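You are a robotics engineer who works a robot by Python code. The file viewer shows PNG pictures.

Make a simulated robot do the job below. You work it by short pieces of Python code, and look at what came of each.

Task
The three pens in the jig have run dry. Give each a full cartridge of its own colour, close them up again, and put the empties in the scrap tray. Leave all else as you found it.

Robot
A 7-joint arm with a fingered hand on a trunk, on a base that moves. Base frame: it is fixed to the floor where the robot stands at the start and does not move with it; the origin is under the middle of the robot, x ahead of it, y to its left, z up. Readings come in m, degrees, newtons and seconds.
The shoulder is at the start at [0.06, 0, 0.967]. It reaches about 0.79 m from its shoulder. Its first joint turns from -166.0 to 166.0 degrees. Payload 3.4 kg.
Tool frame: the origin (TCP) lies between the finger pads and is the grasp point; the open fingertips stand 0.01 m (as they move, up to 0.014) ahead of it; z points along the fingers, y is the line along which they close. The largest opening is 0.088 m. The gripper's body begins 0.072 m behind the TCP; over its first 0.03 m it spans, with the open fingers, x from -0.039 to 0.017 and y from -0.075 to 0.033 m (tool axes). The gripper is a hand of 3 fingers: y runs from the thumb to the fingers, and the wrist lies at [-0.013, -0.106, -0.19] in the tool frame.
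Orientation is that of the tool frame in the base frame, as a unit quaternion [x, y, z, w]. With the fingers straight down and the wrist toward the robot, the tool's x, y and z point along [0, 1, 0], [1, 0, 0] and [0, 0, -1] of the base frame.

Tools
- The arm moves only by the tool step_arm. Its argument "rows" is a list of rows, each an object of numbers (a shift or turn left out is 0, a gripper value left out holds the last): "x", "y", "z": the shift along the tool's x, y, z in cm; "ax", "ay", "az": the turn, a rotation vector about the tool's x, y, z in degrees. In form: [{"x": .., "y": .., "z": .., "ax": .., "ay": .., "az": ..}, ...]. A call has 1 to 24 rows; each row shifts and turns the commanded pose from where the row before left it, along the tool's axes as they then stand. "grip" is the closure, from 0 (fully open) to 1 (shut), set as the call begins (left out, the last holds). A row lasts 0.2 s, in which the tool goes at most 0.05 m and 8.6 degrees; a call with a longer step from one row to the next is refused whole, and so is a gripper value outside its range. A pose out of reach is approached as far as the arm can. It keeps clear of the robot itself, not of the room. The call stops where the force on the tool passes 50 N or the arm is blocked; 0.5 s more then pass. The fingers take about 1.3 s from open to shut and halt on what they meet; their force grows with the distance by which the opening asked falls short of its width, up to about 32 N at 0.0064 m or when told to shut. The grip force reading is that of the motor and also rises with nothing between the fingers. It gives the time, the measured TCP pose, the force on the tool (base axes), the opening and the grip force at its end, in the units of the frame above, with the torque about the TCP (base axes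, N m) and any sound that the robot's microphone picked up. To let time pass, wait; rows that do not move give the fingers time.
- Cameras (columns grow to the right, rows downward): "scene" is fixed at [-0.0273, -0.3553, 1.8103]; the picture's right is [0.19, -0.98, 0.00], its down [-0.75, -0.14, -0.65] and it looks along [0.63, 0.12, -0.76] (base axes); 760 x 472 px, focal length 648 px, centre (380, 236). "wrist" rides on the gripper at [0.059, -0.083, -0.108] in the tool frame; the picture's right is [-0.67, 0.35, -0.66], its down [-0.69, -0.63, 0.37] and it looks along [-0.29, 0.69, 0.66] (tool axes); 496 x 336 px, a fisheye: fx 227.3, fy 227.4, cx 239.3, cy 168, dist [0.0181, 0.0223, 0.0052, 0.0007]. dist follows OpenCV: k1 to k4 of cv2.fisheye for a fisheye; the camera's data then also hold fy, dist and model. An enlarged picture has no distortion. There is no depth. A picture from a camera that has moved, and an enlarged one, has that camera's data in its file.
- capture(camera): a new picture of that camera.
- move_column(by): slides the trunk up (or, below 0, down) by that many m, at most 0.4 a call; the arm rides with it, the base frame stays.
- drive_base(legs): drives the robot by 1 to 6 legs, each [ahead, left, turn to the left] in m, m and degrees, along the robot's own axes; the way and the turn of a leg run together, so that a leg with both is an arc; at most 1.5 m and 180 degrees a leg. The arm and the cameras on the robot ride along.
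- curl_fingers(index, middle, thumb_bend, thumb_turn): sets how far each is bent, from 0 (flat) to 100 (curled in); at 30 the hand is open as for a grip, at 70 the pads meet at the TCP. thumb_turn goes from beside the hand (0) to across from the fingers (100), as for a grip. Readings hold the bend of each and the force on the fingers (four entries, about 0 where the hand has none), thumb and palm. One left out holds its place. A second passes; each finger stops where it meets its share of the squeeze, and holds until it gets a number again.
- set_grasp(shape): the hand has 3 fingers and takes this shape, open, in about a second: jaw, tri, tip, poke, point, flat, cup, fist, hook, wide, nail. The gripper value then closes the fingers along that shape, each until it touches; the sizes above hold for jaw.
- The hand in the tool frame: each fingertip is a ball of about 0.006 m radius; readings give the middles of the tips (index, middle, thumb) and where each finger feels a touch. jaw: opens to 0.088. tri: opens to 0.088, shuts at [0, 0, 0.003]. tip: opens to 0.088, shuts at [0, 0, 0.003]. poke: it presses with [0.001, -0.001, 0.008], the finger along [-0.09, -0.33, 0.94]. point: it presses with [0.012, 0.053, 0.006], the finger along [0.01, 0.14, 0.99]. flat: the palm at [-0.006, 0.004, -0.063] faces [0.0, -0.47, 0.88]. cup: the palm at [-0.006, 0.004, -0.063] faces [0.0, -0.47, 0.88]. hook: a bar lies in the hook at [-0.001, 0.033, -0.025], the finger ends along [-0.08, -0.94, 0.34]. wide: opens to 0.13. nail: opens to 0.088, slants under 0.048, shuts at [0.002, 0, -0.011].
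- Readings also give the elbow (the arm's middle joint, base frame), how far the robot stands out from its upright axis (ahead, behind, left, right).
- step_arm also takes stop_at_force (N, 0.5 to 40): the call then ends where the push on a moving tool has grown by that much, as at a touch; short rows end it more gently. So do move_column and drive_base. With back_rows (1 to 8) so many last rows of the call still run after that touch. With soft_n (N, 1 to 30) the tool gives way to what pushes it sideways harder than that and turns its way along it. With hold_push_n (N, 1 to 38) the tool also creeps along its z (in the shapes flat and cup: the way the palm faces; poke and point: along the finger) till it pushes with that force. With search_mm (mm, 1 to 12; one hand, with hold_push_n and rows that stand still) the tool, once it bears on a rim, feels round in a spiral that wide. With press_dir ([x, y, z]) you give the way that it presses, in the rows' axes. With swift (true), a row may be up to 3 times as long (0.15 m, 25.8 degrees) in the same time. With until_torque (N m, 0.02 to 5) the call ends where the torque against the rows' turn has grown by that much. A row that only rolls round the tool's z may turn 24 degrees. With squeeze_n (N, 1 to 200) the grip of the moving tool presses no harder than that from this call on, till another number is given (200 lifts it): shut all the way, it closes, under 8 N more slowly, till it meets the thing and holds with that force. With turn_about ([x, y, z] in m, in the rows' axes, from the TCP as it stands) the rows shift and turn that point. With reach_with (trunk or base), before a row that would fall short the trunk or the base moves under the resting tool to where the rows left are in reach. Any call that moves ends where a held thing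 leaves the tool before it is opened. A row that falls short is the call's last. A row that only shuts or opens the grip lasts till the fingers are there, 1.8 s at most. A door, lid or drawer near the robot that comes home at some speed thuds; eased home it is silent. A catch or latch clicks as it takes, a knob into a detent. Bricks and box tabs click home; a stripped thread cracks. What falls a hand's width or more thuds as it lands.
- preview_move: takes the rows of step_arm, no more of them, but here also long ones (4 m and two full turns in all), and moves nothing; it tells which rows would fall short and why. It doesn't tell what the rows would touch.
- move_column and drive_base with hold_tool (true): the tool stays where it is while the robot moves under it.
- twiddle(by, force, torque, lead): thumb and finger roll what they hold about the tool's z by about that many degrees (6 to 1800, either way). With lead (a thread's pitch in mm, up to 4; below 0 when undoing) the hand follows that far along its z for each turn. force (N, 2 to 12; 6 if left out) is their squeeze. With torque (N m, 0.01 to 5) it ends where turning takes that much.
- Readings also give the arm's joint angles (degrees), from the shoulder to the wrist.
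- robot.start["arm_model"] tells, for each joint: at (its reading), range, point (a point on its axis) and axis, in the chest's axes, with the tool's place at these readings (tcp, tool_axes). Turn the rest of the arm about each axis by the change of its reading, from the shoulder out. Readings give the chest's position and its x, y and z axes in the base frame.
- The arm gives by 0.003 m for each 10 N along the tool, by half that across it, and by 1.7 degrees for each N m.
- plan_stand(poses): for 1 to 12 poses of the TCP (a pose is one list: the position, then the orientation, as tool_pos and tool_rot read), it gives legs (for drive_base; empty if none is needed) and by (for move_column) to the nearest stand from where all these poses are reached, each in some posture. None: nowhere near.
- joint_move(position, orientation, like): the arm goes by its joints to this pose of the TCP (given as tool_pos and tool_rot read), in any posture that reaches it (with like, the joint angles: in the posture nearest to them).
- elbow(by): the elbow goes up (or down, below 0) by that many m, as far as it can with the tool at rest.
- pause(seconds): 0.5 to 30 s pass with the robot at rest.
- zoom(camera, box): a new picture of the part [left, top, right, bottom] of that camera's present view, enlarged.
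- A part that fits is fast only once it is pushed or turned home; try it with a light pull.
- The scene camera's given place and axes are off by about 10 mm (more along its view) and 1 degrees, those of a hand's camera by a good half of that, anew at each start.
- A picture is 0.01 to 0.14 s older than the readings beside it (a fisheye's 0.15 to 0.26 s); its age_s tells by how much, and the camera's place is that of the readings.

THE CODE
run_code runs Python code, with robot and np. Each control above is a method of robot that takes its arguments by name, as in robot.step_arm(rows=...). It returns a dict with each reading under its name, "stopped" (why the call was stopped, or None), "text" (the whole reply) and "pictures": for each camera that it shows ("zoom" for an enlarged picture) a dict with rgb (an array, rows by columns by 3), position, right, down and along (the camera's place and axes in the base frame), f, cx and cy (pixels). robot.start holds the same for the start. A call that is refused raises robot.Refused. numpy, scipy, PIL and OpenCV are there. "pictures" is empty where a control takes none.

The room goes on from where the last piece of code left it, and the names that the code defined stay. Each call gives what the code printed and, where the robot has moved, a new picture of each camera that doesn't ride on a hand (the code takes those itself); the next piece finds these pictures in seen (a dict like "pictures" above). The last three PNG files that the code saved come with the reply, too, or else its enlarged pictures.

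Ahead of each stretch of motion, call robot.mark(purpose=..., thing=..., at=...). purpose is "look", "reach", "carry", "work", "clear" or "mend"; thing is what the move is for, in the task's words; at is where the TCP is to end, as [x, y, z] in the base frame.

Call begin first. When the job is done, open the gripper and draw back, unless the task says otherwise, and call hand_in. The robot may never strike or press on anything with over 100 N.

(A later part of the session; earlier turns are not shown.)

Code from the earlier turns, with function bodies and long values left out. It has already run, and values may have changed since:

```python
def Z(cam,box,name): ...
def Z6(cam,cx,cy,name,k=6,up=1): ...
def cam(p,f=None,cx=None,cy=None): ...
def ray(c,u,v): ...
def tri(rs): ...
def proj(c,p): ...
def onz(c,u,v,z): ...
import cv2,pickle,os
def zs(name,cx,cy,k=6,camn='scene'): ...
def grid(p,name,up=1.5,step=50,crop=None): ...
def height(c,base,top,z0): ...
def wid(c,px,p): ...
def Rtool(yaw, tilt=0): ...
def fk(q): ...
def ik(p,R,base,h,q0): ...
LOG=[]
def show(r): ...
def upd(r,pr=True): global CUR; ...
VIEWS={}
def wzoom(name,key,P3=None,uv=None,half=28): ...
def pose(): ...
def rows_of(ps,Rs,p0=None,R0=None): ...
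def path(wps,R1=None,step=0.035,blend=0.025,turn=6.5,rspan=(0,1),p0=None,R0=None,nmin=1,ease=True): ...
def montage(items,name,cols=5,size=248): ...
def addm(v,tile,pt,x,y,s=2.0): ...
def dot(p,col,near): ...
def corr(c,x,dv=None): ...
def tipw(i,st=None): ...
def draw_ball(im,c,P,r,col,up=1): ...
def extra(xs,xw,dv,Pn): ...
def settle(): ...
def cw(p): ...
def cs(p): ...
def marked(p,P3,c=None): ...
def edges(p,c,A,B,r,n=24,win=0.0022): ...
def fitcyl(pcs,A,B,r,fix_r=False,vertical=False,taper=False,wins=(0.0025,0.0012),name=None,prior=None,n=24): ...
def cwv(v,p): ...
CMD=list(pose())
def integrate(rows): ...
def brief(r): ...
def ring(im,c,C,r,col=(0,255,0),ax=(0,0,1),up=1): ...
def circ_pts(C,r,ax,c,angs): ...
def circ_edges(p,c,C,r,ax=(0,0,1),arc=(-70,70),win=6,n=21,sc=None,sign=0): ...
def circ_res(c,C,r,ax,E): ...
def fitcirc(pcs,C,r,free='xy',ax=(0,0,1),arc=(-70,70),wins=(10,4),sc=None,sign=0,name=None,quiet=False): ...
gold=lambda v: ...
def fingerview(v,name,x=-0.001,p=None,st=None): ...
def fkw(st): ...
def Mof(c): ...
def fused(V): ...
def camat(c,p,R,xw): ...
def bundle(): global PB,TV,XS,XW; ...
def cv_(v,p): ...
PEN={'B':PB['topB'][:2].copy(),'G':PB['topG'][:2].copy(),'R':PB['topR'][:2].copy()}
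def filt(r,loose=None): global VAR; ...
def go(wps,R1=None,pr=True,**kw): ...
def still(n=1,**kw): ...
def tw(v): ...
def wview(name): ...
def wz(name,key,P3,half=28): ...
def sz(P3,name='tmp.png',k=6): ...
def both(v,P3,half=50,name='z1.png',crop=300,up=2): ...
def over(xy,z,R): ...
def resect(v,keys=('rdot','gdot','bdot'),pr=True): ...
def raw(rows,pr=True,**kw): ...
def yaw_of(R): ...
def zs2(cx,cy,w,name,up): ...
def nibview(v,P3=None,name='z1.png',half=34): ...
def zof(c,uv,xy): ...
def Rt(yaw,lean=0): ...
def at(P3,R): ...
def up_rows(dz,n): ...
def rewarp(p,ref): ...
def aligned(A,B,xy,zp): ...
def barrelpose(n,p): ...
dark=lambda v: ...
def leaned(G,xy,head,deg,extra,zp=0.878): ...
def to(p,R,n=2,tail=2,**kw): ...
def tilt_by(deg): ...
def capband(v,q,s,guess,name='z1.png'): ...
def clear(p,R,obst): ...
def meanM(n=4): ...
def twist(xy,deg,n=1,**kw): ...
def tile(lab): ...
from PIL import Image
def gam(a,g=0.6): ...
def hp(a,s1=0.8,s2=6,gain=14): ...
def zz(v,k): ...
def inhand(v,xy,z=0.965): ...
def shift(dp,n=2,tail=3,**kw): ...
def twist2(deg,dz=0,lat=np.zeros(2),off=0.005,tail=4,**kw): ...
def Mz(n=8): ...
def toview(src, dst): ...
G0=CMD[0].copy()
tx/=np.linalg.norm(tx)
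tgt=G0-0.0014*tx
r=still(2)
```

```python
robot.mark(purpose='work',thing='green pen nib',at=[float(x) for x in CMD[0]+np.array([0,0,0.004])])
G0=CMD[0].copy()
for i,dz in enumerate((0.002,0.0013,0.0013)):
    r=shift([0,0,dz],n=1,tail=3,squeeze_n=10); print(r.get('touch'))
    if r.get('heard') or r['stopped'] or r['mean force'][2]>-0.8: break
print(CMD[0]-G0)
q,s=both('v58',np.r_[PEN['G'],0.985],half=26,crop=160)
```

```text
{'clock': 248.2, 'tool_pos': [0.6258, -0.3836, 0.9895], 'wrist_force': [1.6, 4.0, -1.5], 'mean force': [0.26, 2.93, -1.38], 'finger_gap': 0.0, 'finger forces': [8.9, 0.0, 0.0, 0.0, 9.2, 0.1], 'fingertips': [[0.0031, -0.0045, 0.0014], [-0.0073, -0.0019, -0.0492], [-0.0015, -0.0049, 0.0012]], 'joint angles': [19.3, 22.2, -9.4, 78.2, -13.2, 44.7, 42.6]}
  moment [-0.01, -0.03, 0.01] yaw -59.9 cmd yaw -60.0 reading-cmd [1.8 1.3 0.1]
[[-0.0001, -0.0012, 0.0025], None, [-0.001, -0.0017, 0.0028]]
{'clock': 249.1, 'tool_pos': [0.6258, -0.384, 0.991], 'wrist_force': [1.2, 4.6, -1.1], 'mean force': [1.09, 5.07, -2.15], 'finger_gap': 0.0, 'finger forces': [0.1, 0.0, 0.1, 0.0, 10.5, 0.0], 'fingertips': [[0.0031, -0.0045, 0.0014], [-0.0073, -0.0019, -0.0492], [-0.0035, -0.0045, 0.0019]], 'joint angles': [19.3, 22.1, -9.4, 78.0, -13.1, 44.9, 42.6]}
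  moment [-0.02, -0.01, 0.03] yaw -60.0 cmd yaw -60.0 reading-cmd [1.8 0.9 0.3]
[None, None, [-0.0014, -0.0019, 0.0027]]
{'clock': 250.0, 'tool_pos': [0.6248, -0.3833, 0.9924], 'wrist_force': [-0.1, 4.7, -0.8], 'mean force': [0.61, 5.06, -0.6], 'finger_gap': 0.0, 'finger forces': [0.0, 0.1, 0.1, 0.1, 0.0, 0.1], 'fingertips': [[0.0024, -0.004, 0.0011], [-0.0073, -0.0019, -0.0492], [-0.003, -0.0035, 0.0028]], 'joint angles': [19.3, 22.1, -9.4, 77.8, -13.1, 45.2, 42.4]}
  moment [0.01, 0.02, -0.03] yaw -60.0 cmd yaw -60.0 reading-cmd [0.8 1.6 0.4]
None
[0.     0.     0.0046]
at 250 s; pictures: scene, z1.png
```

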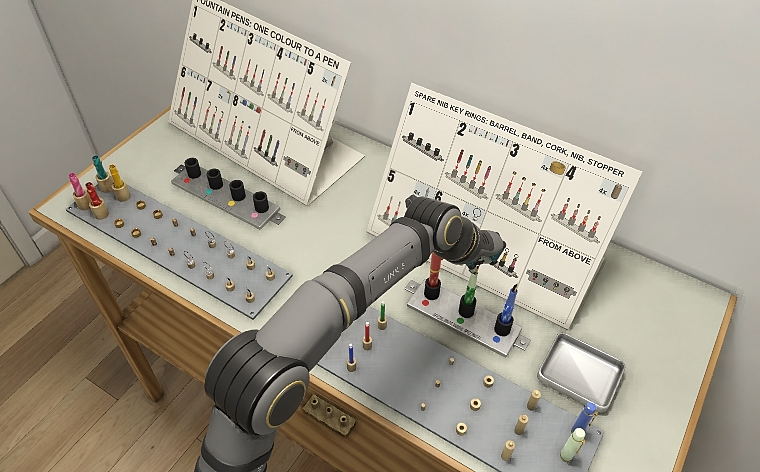

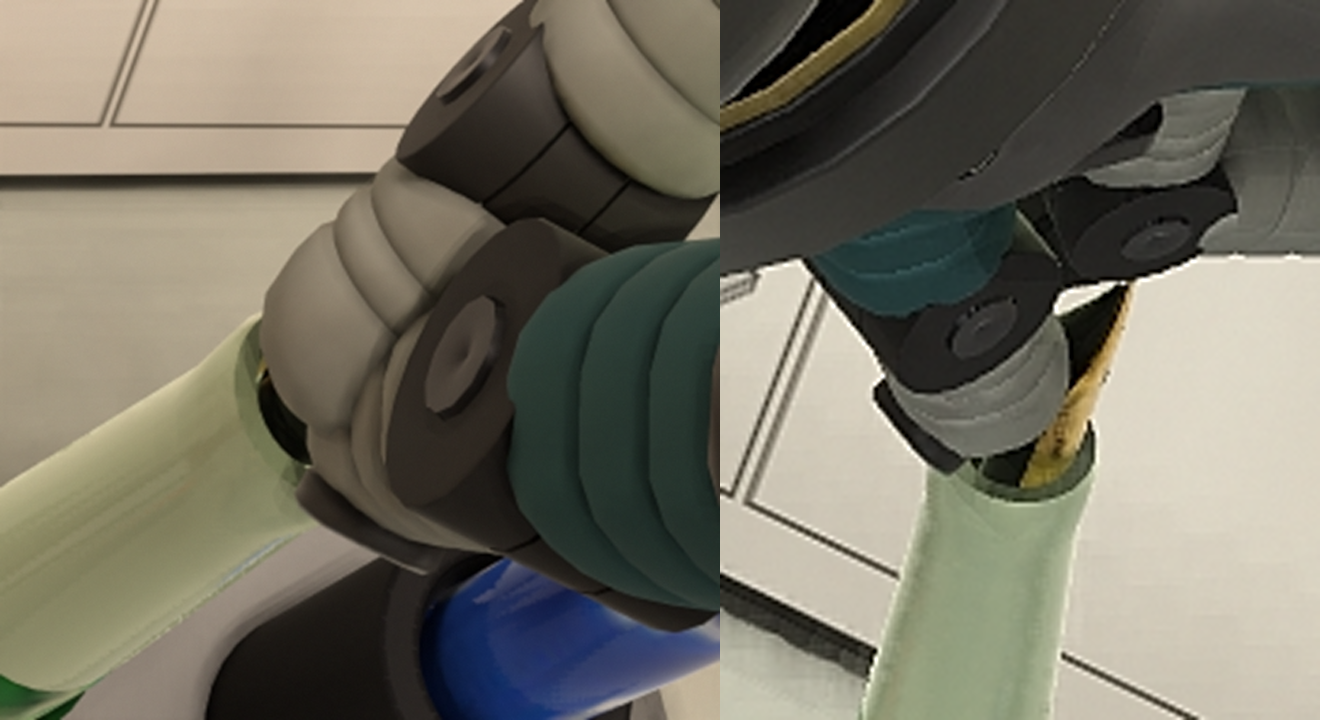

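```python
tgt=G0-0.0009*tx+np.array([0,0,-0.001])
robot.mark(purpose='mend',thing='green pen nib',at=[float(x) for x in tgt])
r=still(1,grip=0.84)
r=to(tgt,CMD[1],n=1,tail=1)
r=still(1,grip=1,squeeze_n=6); print(r.get('touch'))
r=still(2); print(r.get('touch'))
q,s=both('v59',np.r_[PEN['G'],0.985],half=26,crop=160)
```

```text
{'clock': 251.9, 'tool_pos': [0.6242, -0.3852, 0.9918], 'wrist_force': [0.4, -0.5, 0.5], 'mean force': [-0.17, 1.79, 0.01], 'finger_gap': 0.0131, 'finger forces': [0.0, 0.0, 0.0, 0.0, 0.0, 0.0], 'fingertips': [[-0.0005, 0.0127, 0.0041], [-0.0073, -0.0027, -0.0407], [-0.0002, -0.0137, 0.0033]], 'joint angles': [19.2, 22.1, -9.5, 77.7, -13.3, 45.3, 42.6]}
{'clock': 252.7, 'tool_pos': [0.6227, -0.3894, 0.9865], 'wrist_force': [-0.1, -0.9, -0.3], 'finger_gap': 0.0131, 'finger forces': [0.0, 0.0, 0.0, 0.0, 0.1, 0.1], 'fingertips': [[0.0005, 0.0129, 0.0031], [-0.0073, -0.0027, -0.0407], [-0.0002, -0.0137, 0.0033]], 'joint angles': [19.5, 22.3, -9.6, 78.6, -13.2, 44.2, 42.5]}
  moment [0.03, -0.06, 0.01] yaw -60.1 cmd yaw -60.0 reading-cmd [-0.5 -4.1  0.1]
{'clock': 254.1, 'tool_pos': [0.6223, -0.3889, 0.9865], 'wrist_force': [-1.2, 0.8, -0.3], 'mean force': [-0.45, 0.53, 0.24], 'finger_gap': 0.0001, 'finger forces': [4.5, 0.0, 0.0, 0.0, 5.3, 0.1], 'fingertips': [[0.0005, 0.0073, 0.004], [-0.0073, -0.003, -0.0447], [0.0003, -0.0077, 0.0022]], 'joint angles': [19.4, 22.1, -9.6, 78.8, -13.2, 44.1, 42.6]}
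[[0.0019, 0.0031, 0.0032], None, [0.0014, -0.0031, 0.0028]]
{'clock': 254.7, 'tool_pos': [0.6224, -0.3889, 0.9862], 'wrist_force': [-0.5, 0.9, -0.7], 'mean force': [-0.97, 0.75, -0.13], 'finger_gap': 0.0034, 'finger forces': [2.7, 0.0, 0.0, 0.0, 3.9, 0.0], 'fingertips': [[0.0006, 0.0072, 0.004], [-0.0073, -0.003, -0.0447], [0.0003, -0.0077, 0.0022]], 'joint angles': [19.4, 22.2, -9.6, 78.8, -13.2, 44.1, 42.6]}
[[0.0021, 0.0034, 0.0031], None, [0.001, -0.0036, 0.0024]]
at 255 s; pictures: scene, z1.png
```

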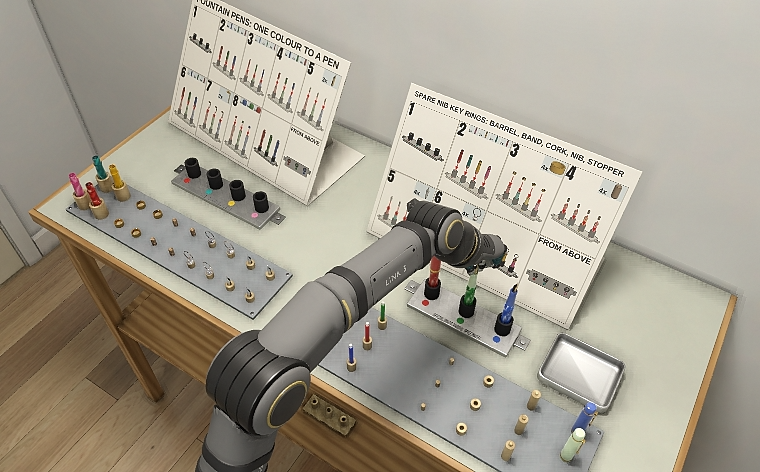

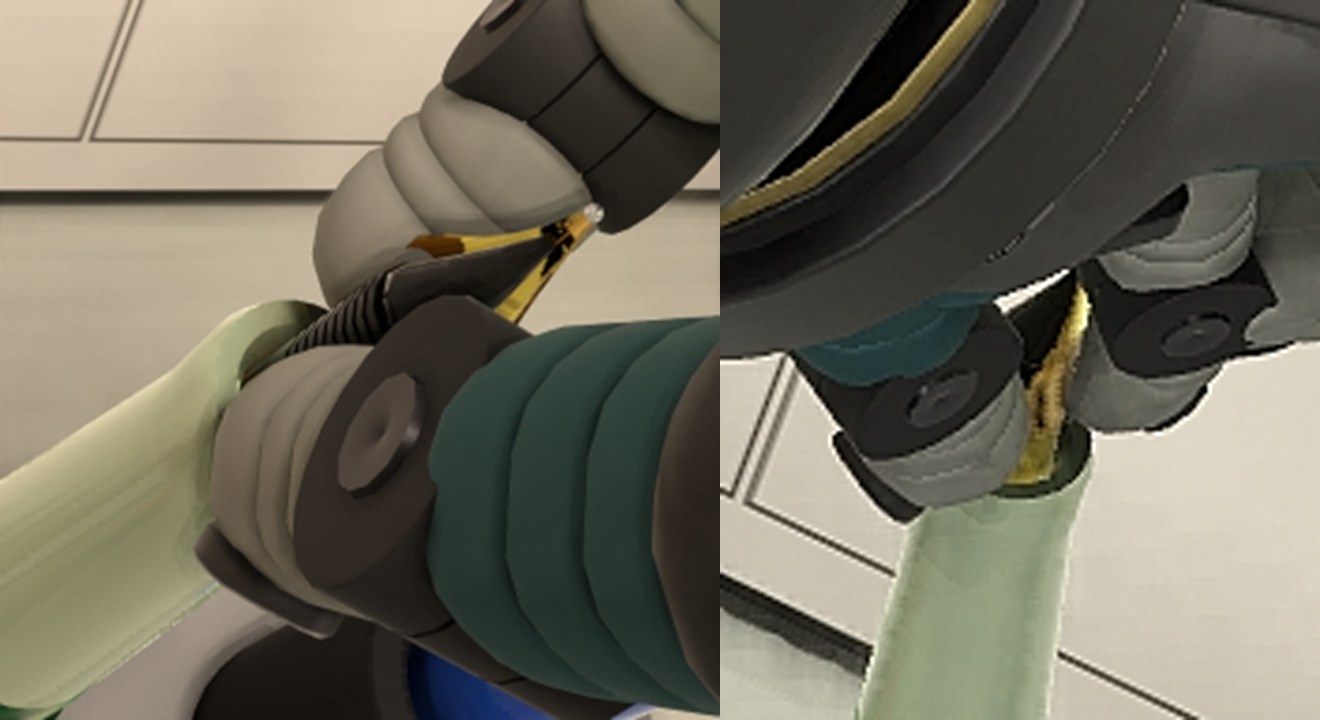

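```python
robot.mark(purpose='work',thing='green pen nib',at=[float(x) for x in CMD[0]+np.array([0,0,0.004])])
G1=CMD[0].copy()
for i,dz in enumerate((0.0018,0.0012,0.0012,0.0012)):
    r=shift(np.array([0,0,dz])+(0.0003*tx if i==0 else 0),n=1,tail=3,squeeze_n=7.5); print(r.get('touch'))
    if r.get('heard') or r['stopped'] or r['mean force'][2]>-0.8 or np.hypot(*r['mean force'][:2])>2.3: break
print(CMD[0]-G1)
q,s=both('v60',np.r_[PEN['G'],0.985],half=26,crop=160)
```

```text
{'clock': 256.1, 'tool_pos': [0.6235, -0.3868, 0.9864], 'wrist_force': [-1.1, 0.2, -0.4], 'mean force': [-1.5, 0.54, -1.0], 'finger_gap': 0.0002, 'finger forces': [5.1, 0.0, 0.0, 0.1, 5.9, 0.0], 'fingertips': [[0.0006, 0.0072, 0.004], [-0.0073, -0.0021, -0.0486], [0.0003, -0.0077, 0.0022]], 'joint angles': [19.3, 22.2, -9.6, 78.5, -13.3, 44.4, 42.6]}
  moment [0.02, -0.01, -0.02] yaw -60.1 cmd yaw -60.0 reading-cmd [ 0.  -1.6 -1.8]
[[0.0021, 0.0031, 0.0036], None, [0.001, -0.0027, 0.0023]]
{'clock': 257.5, 'tool_pos': [0.6228, -0.3867, 0.987], 'wrist_force': [-1.4, 0.1, -1.8], 'mean force': [-1.21, -0.46, -2.08], 'finger_gap': 0.0002, 'finger forces': [6.5, 0.0, 0.1, 0.0, 7.0, 0.1], 'fingertips': [[0.001, 0.0059, 0.0045], [-0.0073, -0.0021, -0.0486], [0.0003, -0.0077, 0.0022]], 'joint angles': [19.3, 22.1, -9.6, 78.5, -13.3, 44.5, 42.6]}
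  moment [0.05, -0.01, -0.03] yaw -60.1 cmd yaw -60.0 reading-cmd [-0.7 -1.5 -2.4]
[[0.003, 0.0027, 0.0041], None, [0.0012, -0.0042, 0.0035]]
{'clock': 258.6, 'tool_pos': [0.6239, -0.3869, 0.9911], 'wrist_force': [-0.7, -0.4, 0.3], 'mean force': [-0.32, 0.26, -0.12], 'finger_gap': 0.0012, 'finger forces': [3.9, 0.0, 0.0, 0.1, 4.1, 0.0], 'fingertips': [[0.0013, 0.0071, 0.0028], [-0.0076, -0.0028, -0.0467], [0.0003, -0.0077, 0.0022]], 'heard': 'pop', 'joint angles': [19.5, 22.2, -9.5, 77.9, -13.0, 44.9, 42.2]}
  moment [0.0, 0.0, 0.02] yaw -60.0 cmd yaw -60.0 reading-cmd [ 0.4 -1.7  0.5]
[[0.0016, 0.0029, 0.0025], None, [0.0013, -0.0031, 0.0026]]
[0.0003 0.0002 0.0042]
at 259 s; pictures: scene, z1.png
```

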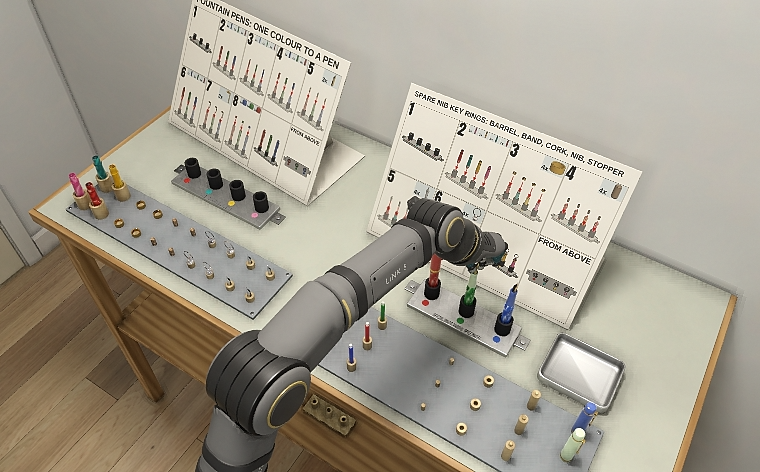

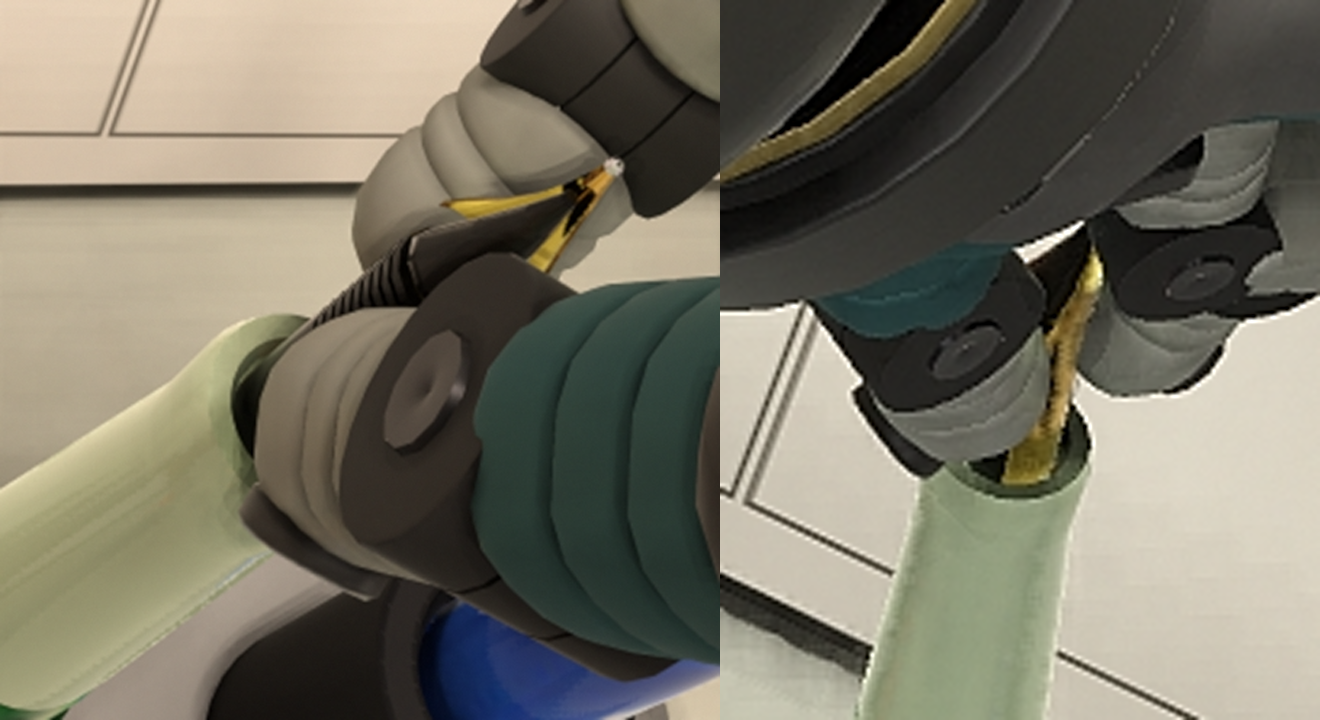

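```python
r=still(1,grip=0.7)
resect_=None
wview('v61'); resect('v61'); print(inhand('v61',PEN['G'],0.988), CMD[0], TV['v61'][0])
CMD[0]=(TV['v61'][0]*2+CMD[0])/3
tgt=np.r_[PEN['G'],0.965]-CMD[1].apply([0.0006,-0.0008,0.003])
robot.mark(purpose='reach',thing='green pen grip section',at=[float(x) for x in tgt])
r=to(tgt,CMD[1],n=3,tail=1)
q,s=both('v62',np.r_[PEN['G'],0.972],half=40,crop=240)
resect('v62'); A,B,rr=fitcyl([(q,cv_('v62',q)),(s,cs(s))],np.r_[PEN['G'],0.948],np.r_[PEN['G'],0.964],(0.0063,0.0055),vertical=True,taper=True)
print(inhand('v62',PEN['G']),inhand('v62',A[:2]))
```

```text
{'clock': 260.4, 'tool_pos': [0.6238, -0.387, 0.9909], 'wrist_force': [-0.5, -0.3, -0.5], 'mean force': [-0.05, -0.03, 0.01], 'finger_gap': 0.0245, 'finger forces': [0.0, 0.1, 0.0, 0.1, 0.1, 0.0], 'fingertips': [[-0.0001, 0.0189, 0.0028], [-0.0073, -0.003, -0.0404], [-0.0003, -0.0197, 0.0027]], 'joint angles': [19.5, 22.2, -9.5, 77.9, -13.0, 44.9, 42.2]}
resect ['rdot', 'gdot', 'bdot'] [ 0.6238 -0.3867  0.9904] [ 0.5 -0.4 -0.2] [-0.01 -0.02  0.  ] res [ 0.4 -0.1 -0.3 -0.1 -0.2 -0.1]
[ 1.51 -1.57  2.68] [ 0.6235 -0.3852  0.9906] [ 0.6238 -0.3867  0.9904]
{'clock': 261.5, 'tool_pos': [0.6244, -0.3863, 0.9683], 'wrist_force': [1.6, -0.1, 0.2], 'finger_gap': 0.0246, 'finger forces': [0.1, 0.0, 0.0, 0.1, 0.0, 0.0], 'fingertips': [[-0.0001, 0.0189, 0.0028], [-0.0073, -0.003, -0.0396], [-0.0003, -0.0197, 0.0027]], 'joint angles': [18.9, 22.8, -10.0, 81.2, -13.8, 41.2, 43.8]}
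  moment [0.0, 0.02, 0.01] yaw -60.0 cmd yaw -60.0 reading-cmd [ 0.2 -0.7  0.4]
resect ['rdot', 'gdot', 'bdot'] [ 0.6247 -0.3862  0.9687] [0.3 0.  1. ] [-0.02  0.01  0.06] res [-0.6  0.4 -0.3  1.   1.2 -2.2]
fit [ 0.625  -0.3844  0.948 ] [ 0.625  -0.3844  0.964 ] dia mm [12.5071 10.97  ] n 95 inl 72 tilt [0. 0.]
[ 0.33 -1.53  3.76] [ 0.61 -1.42  3.81]
at 262 s; pictures: scene, z1.png
```

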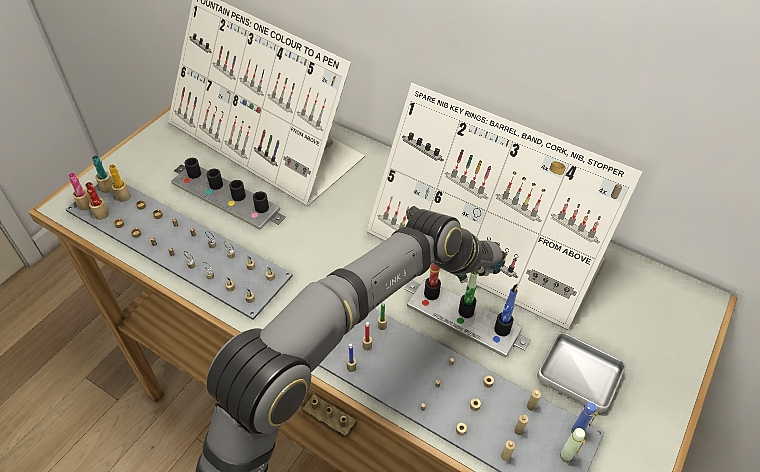

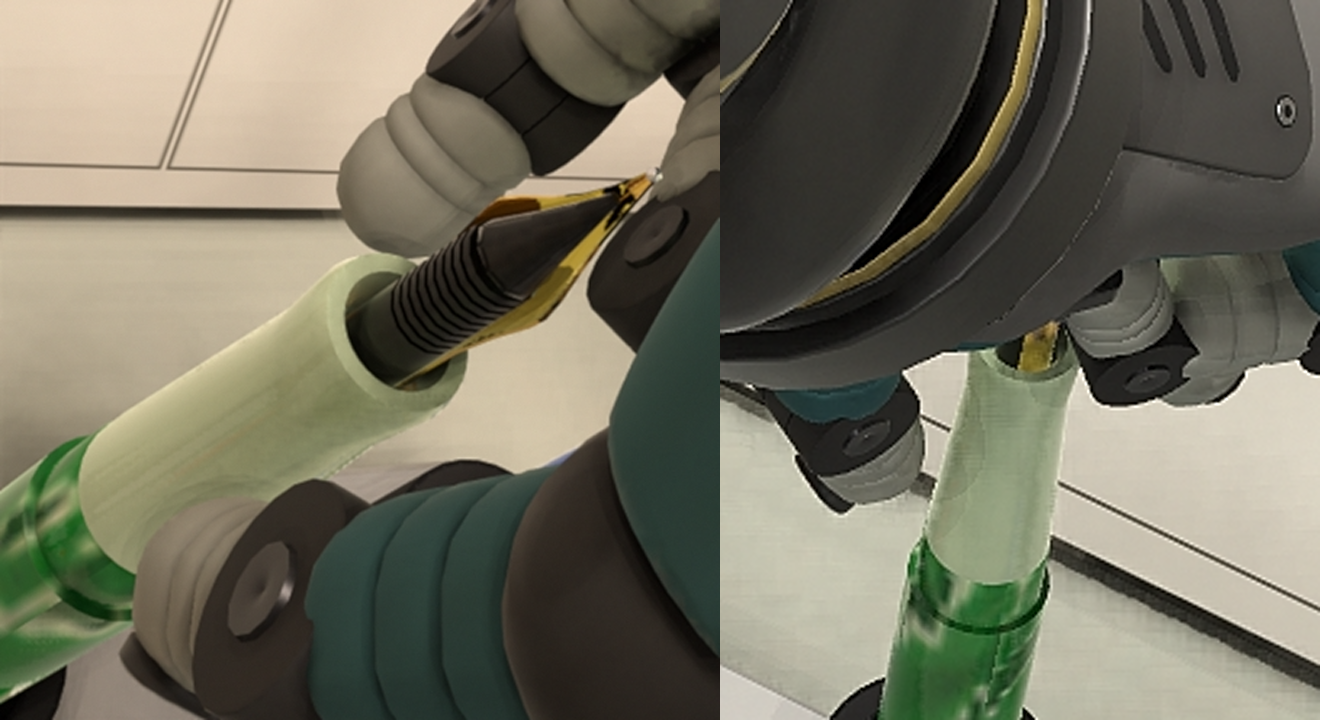

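```python
r=still(1,grip=1,squeeze_n=26); print(r.get('touch'))
robot.mark(purpose='work',thing='green pen grip section',at=[float(x) for x in CMD[0]+np.array([0,0,0.007])])
G0=CMD[0].copy()
r=shift([0,0,0.0035],n=2,tail=3)
for Ft,tl in [(9,4),(12.0,6)]:
    if r.get('heard') or r['stopped']: break
    F=np.array(r['mean force'])
    if F[2]>-2.5: break
    r=shift(np.r_[F[:2]*0.0002,(Ft+F[2])*0.00052],n=2,tail=tl); print(r.get('touch'))
print(CMD[0]-G0)
q,s=both('v63',np.r_[PEN['G'],0.96],half=45,crop=260)
```

```text
{'clock': 263.2, 'tool_pos': [0.6232, -0.3865, 0.9666], 'wrist_force': [0.3, 1.7, 0.9], 'mean force': [-0.12, 0.44, 0.05], 'finger_gap': 0.005, 'finger forces': [24.8, 0.1, 0.0, 0.0, 25.3, 0.0], 'fingertips': [[0.0012, 0.0079, 0.0033], [-0.0075, -0.0033, -0.045], [-0.0012, -0.0096, 0.0019]], 'joint angles': [18.8, 22.7, -10.0, 81.4, -13.9, 41.1, 43.9]}
[[0.0008, 0.005, 0.0024], None, [-0.0009, -0.0059, 0.0016]]
{'clock': 264.3, 'tool_pos': [0.625, -0.3868, 0.9681], 'wrist_force': [-1.7, 2.1, -4.9], 'mean force': [-0.62, 2.47, -4.32], 'finger_gap': 0.0046, 'finger forces': [23.6, 0.0, 0.1, 0.1, 25.7, 0.1], 'fingertips': [[0.0012, 0.0079, 0.0033], [-0.007, -0.0024, -0.0494], [-0.0012, -0.0096, 0.0019]], 'joint angles': [18.9, 22.8, -10.0, 81.1, -13.7, 41.5, 43.7]}
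  moment [0.02, 0.01, 0.0] yaw -60.0 cmd yaw -60.0 reading-cmd [ 0.8 -1.2 -3.3]
{'clock': 265.6, 'tool_pos': [0.6254, -0.3858, 0.9687], 'wrist_force': [-0.9, 1.7, -11.9], 'mean force': [-1.01, 1.44, -10.71], 'finger_gap': 0.0045, 'finger forces': [21.7, 0.1, 0.1, 0.0, 22.5, 0.0], 'fingertips': [[0.0012, 0.0079, 0.0033], [-0.007, -0.0018, -0.0499], [0.0011, -0.0101, 0.0031]], 'joint angles': [18.8, 22.7, -10.0, 81.0, -13.8, 41.6, 43.8]}
  moment [-0.03, -0.01, 0.02] yaw -60.0 cmd yaw -60.0 reading-cmd [ 1.3 -0.7 -5.1]
[[0.0002, 0.0051, 0.0032], None, [0.0, -0.0074, 0.0016]]
{'clock': 267.3, 'tool_pos': [0.6253, -0.3858, 0.9689], 'wrist_force': [-1.8, 0.6, -11.8], 'mean force': [-0.77, 1.34, -12.19], 'finger_gap': 0.0045, 'finger forces': [21.8, 0.1, 0.1, 0.0, 22.2, 0.0], 'fingertips': [[0.0012, 0.0079, 0.0033], [-0.007, -0.0018, -0.0499], [0.0011, -0.0101, 0.0031]], 'joint angles': [18.8, 22.6, -10.0, 81.1, -13.9, 41.6, 43.8]}
  moment [0.01, 0.03, 0.04] yaw -60.0 cmd yaw -60.0 reading-cmd [ 1.4 -1.  -5.6]
[[-0.0001, 0.0044, 0.0029], None, [0.0004, -0.007, 0.0017]]
[-0.0003  0.0008  0.0066]
at 267 s; pictures: scene, z1.png
```

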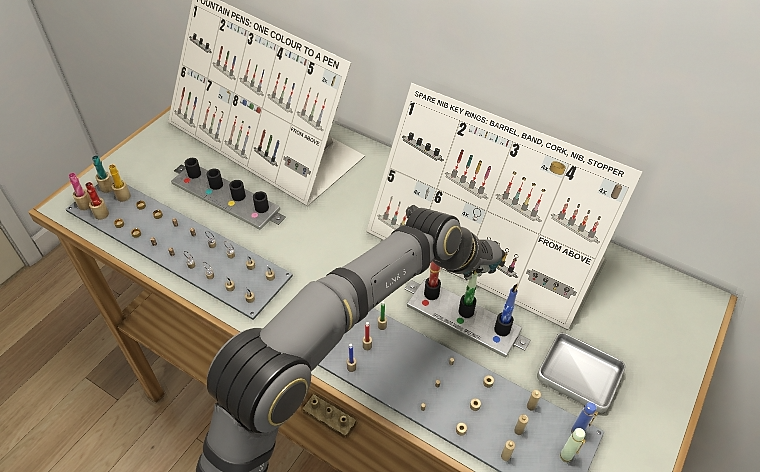

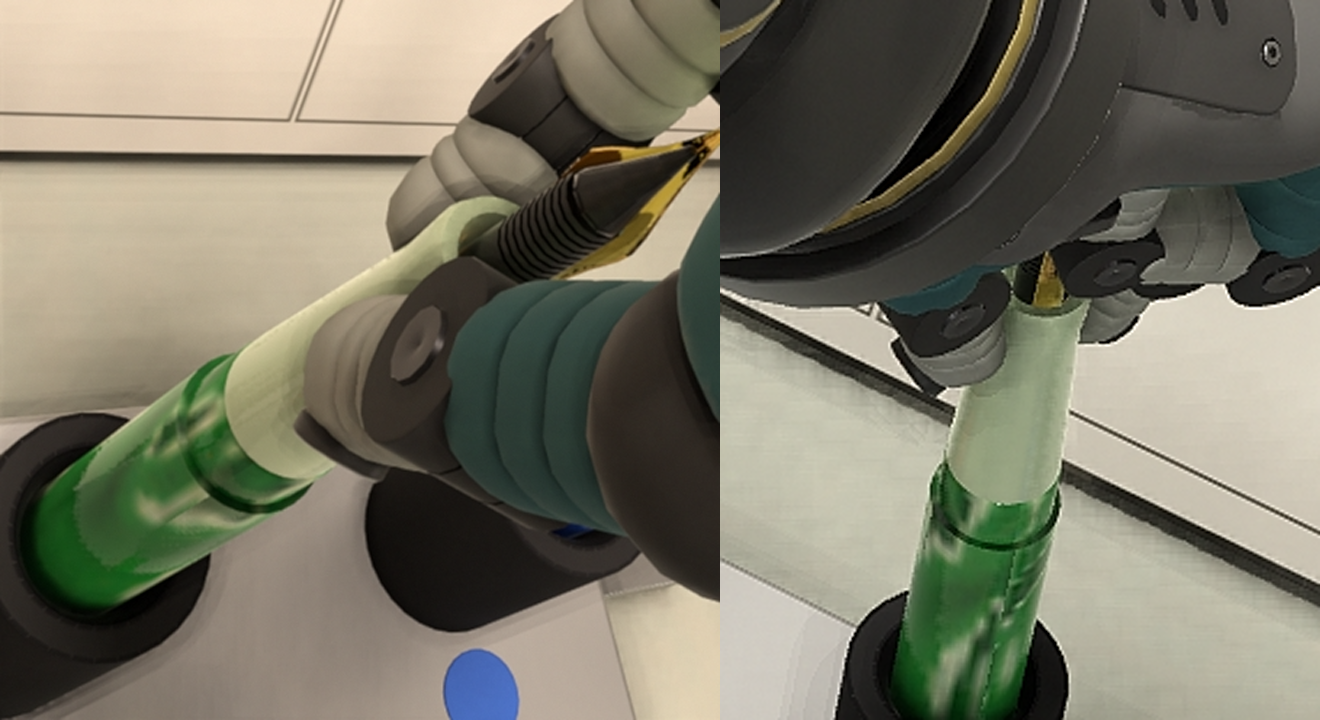

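```python
robot.mark(purpose='work',thing='green pen grip section',at=[float(x) for x in CMD[0]+np.array([0,0,0.003])])
hist=[]
for i in range(10):
    F=np.array(r['mean force'])
    r=shift(np.r_[np.clip(F[:2],-2,2)*0.00012,0.0004],n=1,tail=5,squeeze_n=31,pr=False)
    print(r['clock'],r.get('mean force'),r['wrist_force'],r['tool_pos'],r['finger forces'],r.get('touch'),r.get('heard'),r['stopped'])
    if r.get('heard') or r['stopped'] or r['mean force'][2]>F[2]+2 or np.hypot(*r['mean force'][:2])>4: break
print(CMD[0]-G0)
q,s=both('v64',np.r_[PEN['G'],0.95],half=55,crop=300)
```

```text
268.6 [0.86, 1.98, -12.39] [0.8, 2.1, -13.0] [0.6249, -0.3866, 0.9698] [26.7, 0.1, 0.0, 0.0, 26.4, 0.0] [[0.0001, 0.0053, 0.0027], None, [0.0004, -0.0066, 0.0021]] None None
269.9 [0.8, 0.52, -14.42] [1.4, 0.8, -14.8] [0.6249, -0.3863, 0.9701] [27.1, 0.0, 0.0, 0.0, 25.9, 0.0] [[0.0007, 0.0055, 0.0035], None, [0.0001, -0.0055, 0.002]] None None
271.2 [0.19, 1.35, -14.91] [0.4, 1.9, -16.6] [0.6253, -0.3864, 0.9703] [25.9, 0.1, 0.0, 0.0, 26.0, 0.1] [[0.0, 0.0042, 0.003], None, [0.0001, -0.0061, 0.0025]] None None
272.5 [-0.01, 0.15, -16.01] [-1.0, -0.1, -15.6] [0.6248, -0.3846, 0.9707] [25.6, 0.1, 0.0, 0.0, 24.9, 0.1] [[0.0001, 0.0051, 0.002], None, [-0.0003, -0.0059, 0.0018]] None None
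273.7 [1.84, 2.36, -2.6] [1.2, 1.9, -1.2] [0.6283, -0.3826, 0.9804] [0.0, 7.0, 0.1, 0.0, 0.0, 0.1] [None, [-0.0032, 0.0015, -0.031], None] pop stopped in row 4: the held thing left the tool; the commanded pose is now the measured one
[-0.0002  0.0014  0.0086]
at 274 s; pictures: scene, z1.png
```

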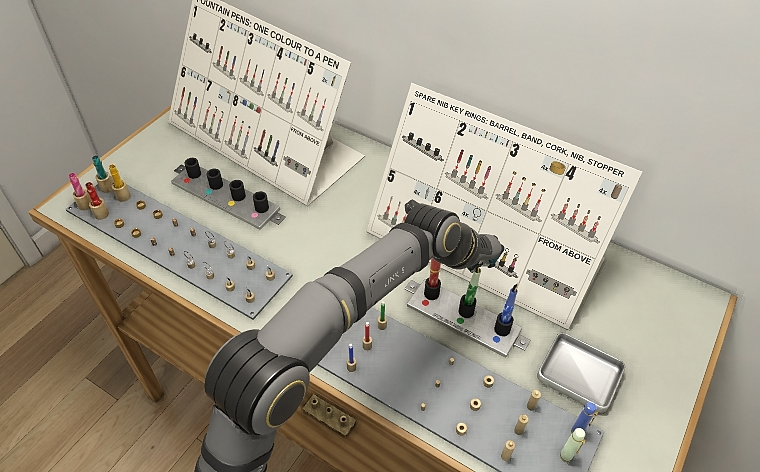

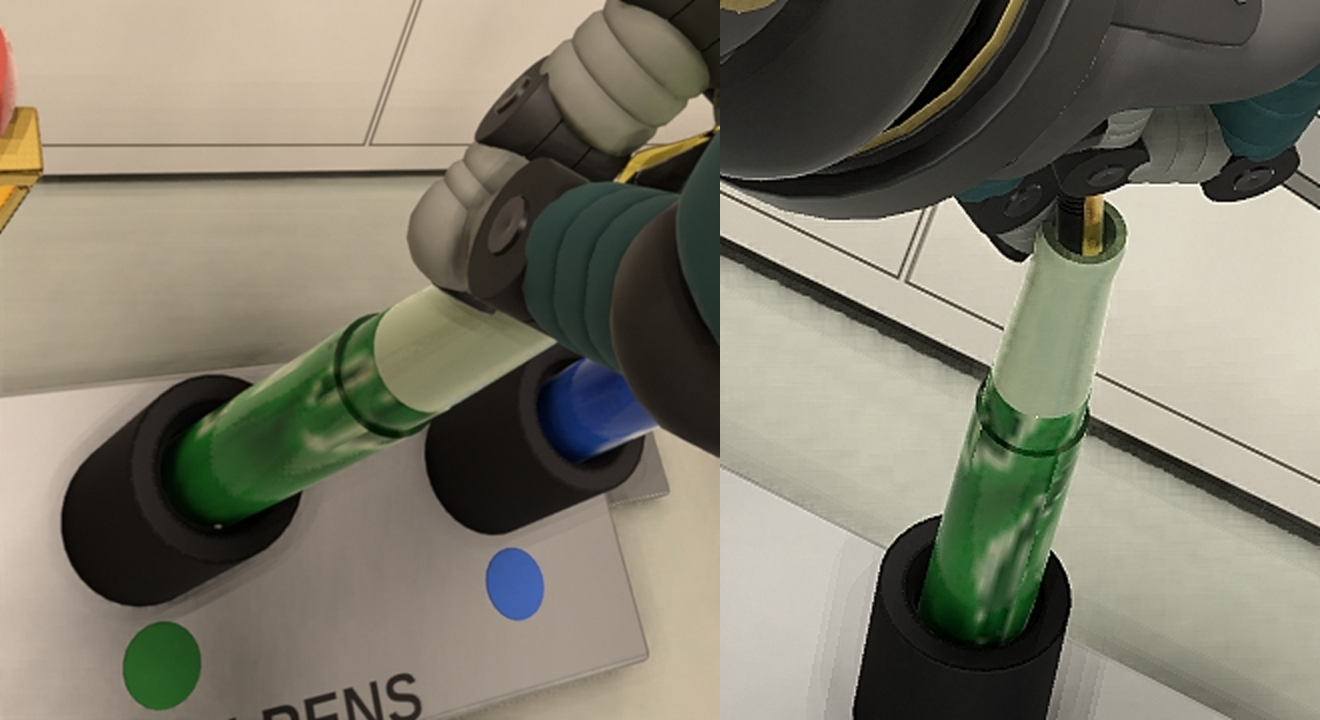

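```python
print(r['text'])
CMD[0],CMD[1]=pose()[0].copy(),pose()[1]; VAR=np.array([0.65,0.65,0.65])**2
q,s=both('v64',np.r_[PEN['G'],0.995],half=40,crop=200)
Image.fromarray(VIEWS['v64']['full']['rgb']).resize((992,672),Image.BICUBIC).save('w.png')
```

```text
clock: 273.7
tool_pos: [0.6283, -0.3826, 0.9804]
tool_rot: [0.962, 0.258, 0.089, -0.021]
wrist_force: [1.2, 1.9, -1.2]
mean force: [1.84, 2.36, -2.6]
moment: [0.22, -0.07, 0.01]
finger_gap: 0.0015
grasp_force: 30.9
shape: tip
bend: [73.0, 100.0, 70.0, 100.0]
finger forces: [0.0, 7.0, 0.1, 0.0, 0.0, 0.1]
fingertips: [[0.003, -0.003, 0.0002], [-0.0068, -0.0011, -0.0502], [-0.0009, 0.0004, -0.0014]]
touch: [-, [-0.0032, 0.0015, -0.031], -]
joint angles: [19.1, 22.1, -9.5, 80.1, -12.7, 42.0, 43.3]
elbow: [0.2581, -0.167, 1.1925]
joints allow a turn about the tool's z of: [60.0, -100.0]
trunk travel left (down, up): [-0.44, 0.15]
robot x, y, heading: [0.0798, -0.1176, -0.0]
stands out: [0.57, 0.276, 0.27, 0.309]
chest position: [0.0789, -0.1187, 0.966]
chest axes: [[1.0, -0.0001, 0.0], [0.0001, 1.0, -0.0004], [0.0, 0.0004, 1.0]]
heard: pop
stopped in row 4: the held thing left the tool; the commanded pose is now the measured one
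at 274 s; pictures: z1.png, w.png
```

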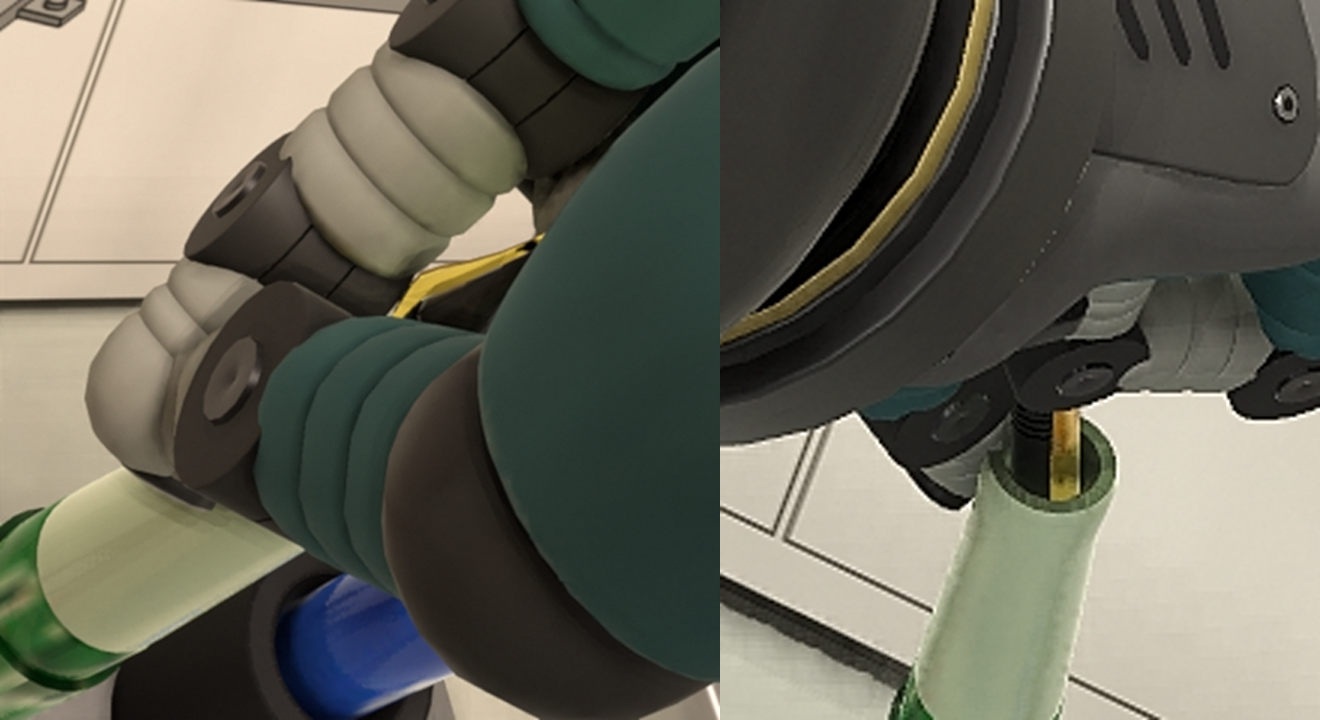

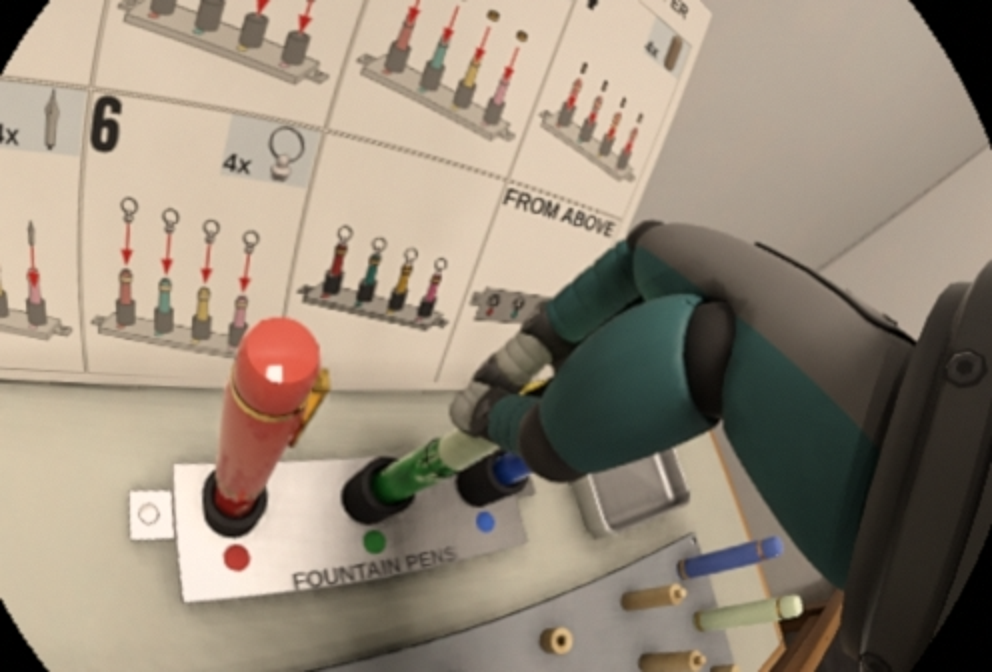

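```python
robot.mark(purpose='mend',thing='green pen',at=[float(x) for x in CMD[0]+np.array([0,0,-0.009])])
r=go([CMD[0]+np.array([0,0,-0.009])],step=0.004,ease=False,tail=1,stop_at_force=6)
q,s=both('v65',np.r_[PEN['G'],0.96],half=55,crop=300)
```

```text
{'clock': 274.9, 'tool_pos': [0.6283, -0.3819, 0.9734], 'wrist_force': [2.2, 3.4, 0.2], 'finger_gap': 0.0012, 'finger forces': [0.0, 6.8, 0.1, 0.0, 0.0, 0.0], 'fingertips': [[0.0026, -0.0016, 0.0004], [-0.0068, -0.0011, -0.0502], [-0.001, 0.0, -0.0004]], 'joint angles': [18.8, 22.2, -9.7, 81.4, -13.1, 40.6, 44.0]}
  rows 4 est [ 0.6283 -0.3822  0.9724] reading-cmd [0.  0.7 2. ] [-0.07 -0.27  0.24]
at 275 s; pictures: scene, z1.png
```

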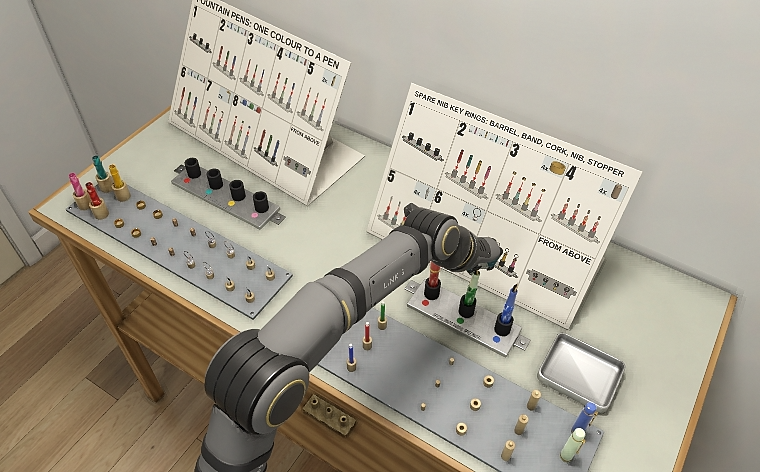

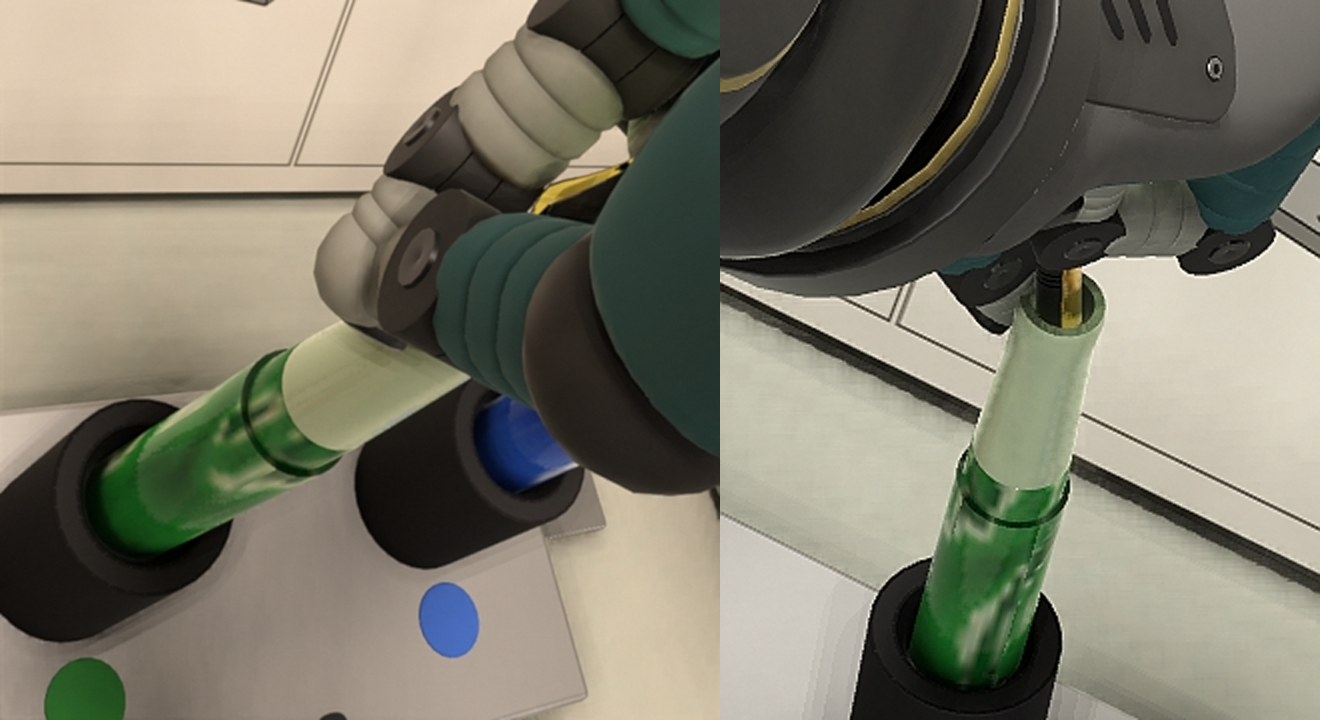

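```python
r=go([CMD[0]+np.array([0,0,-0.003])],step=0.003,ease=False)
r=still(1,grip=0.68)
q,s=both('v66',np.r_[PEN['G'],0.965],half=55,crop=300)
```

```text
{'clock': 275.6, 'tool_pos': [0.6296, -0.3822, 0.9712], 'wrist_force': [2.5, 3.5, 2.6], 'finger_gap': 0.0012, 'finger forces': [0.0, 7.1, 0.0, 0.0, 0.0, 0.1], 'fingertips': [[0.0026, -0.0016, 0.0004], [-0.0068, -0.0011, -0.0502], [-0.001, 0.0, -0.0004]], 'joint angles': [18.8, 22.4, -9.8, 81.6, -13.1, 40.2, 44.1]}
  rows 2 est [ 0.6288 -0.3822  0.9701] reading-cmd [1.3 0.  1.8] [-0.06 -0.21  0.19]
{'clock': 277.6, 'tool_pos': [0.6296, -0.3819, 0.9726], 'wrist_force': [0.1, 0.6, 0.2], 'mean force': [0.65, 0.75, 0.07], 'finger_gap': 0.0284, 'finger forces': [0.0, 0.1, 0.1, 0.0, 0.0, 0.0], 'fingertips': [[0.0003, 0.0204, 0.0028], [-0.0069, -0.0023, -0.0386], [0.0003, -0.0214, 0.0031]], 'joint angles': [18.8, 22.2, -9.7, 81.6, -12.8, 39.9, 44.0]}
at 278 s; pictures: scene, z1.png
```

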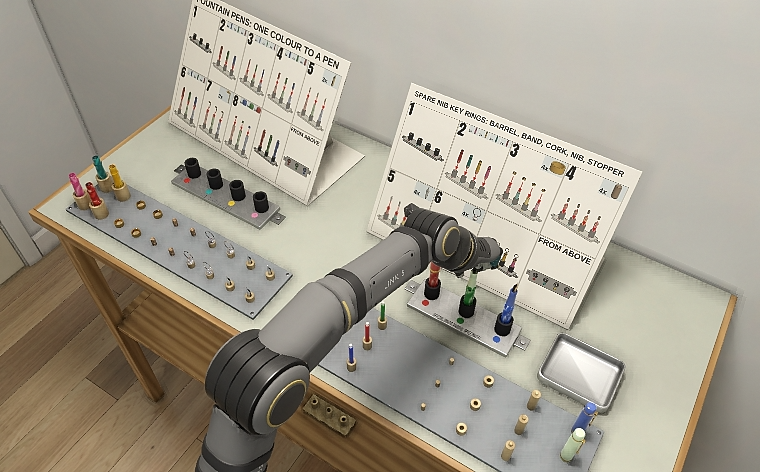

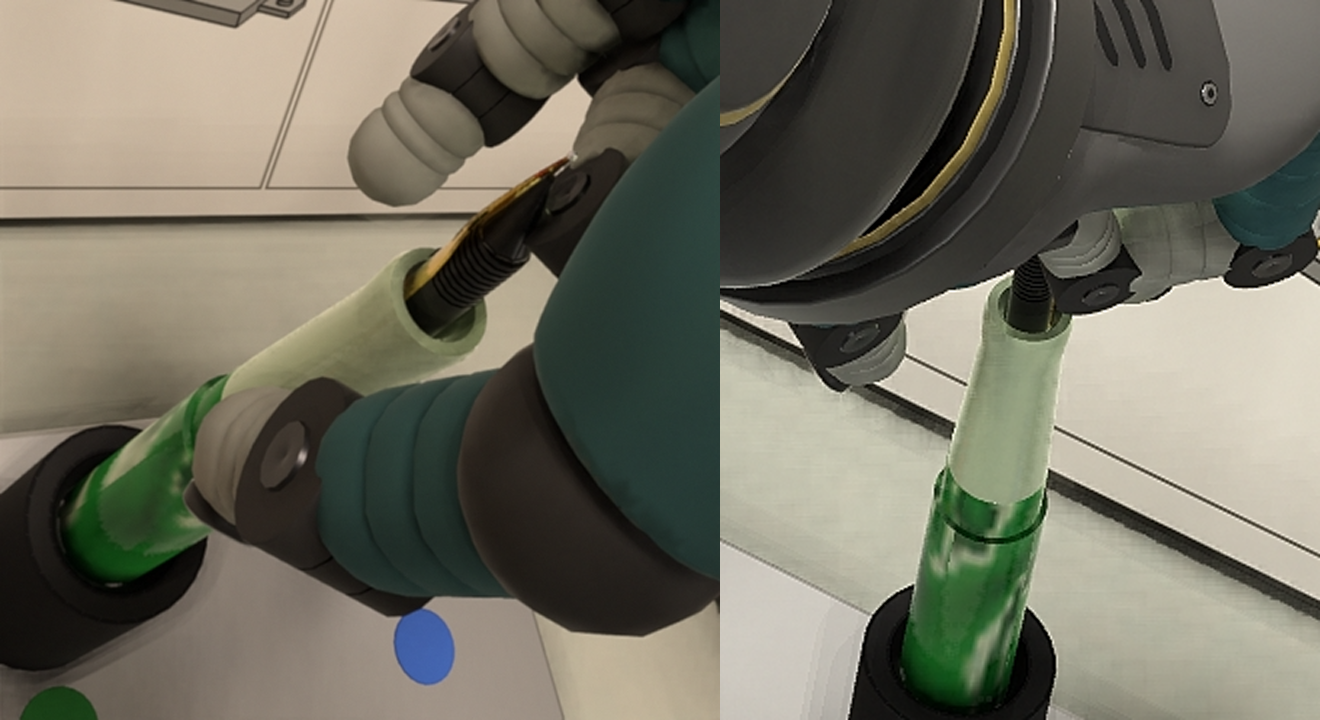

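```python
z=robot.zoom(camera='scene',box=[50,145,176,223])['pictures']['zoom']; a=z['rgb']
z=robot.zoom(camera='scene',box=[165,225,291,303])['pictures']['zoom']; b=z['rgb']
Image.fromarray(np.vstack([cv2.resize(gam(a,0.85),None,fx=1.6,fy=1.6,interpolation=cv2.INTER_CUBIC),cv2.resize(gam(b,0.85),None,fx=1.6,fy=1.6,interpolation=cv2.INTER_CUBIC)])).save('z1.png')
z=robot.zoom(camera='wrist',box=[60,0,200,95])['pictures']['zoom']; Image.fromarray(z['rgb']).resize((992,672),Image.BICUBIC).save('z2.png')
z=robot.zoom(camera='scene',box=[165,150,291,228])['pictures']['zoom']; Image.fromarray(gam(z['rgb'],0.6)).resize((1216,755),Image.BICUBIC).save('z3.png')
```

```text
at 278 s; pictures: z1.png, z2.png, z3.png
```

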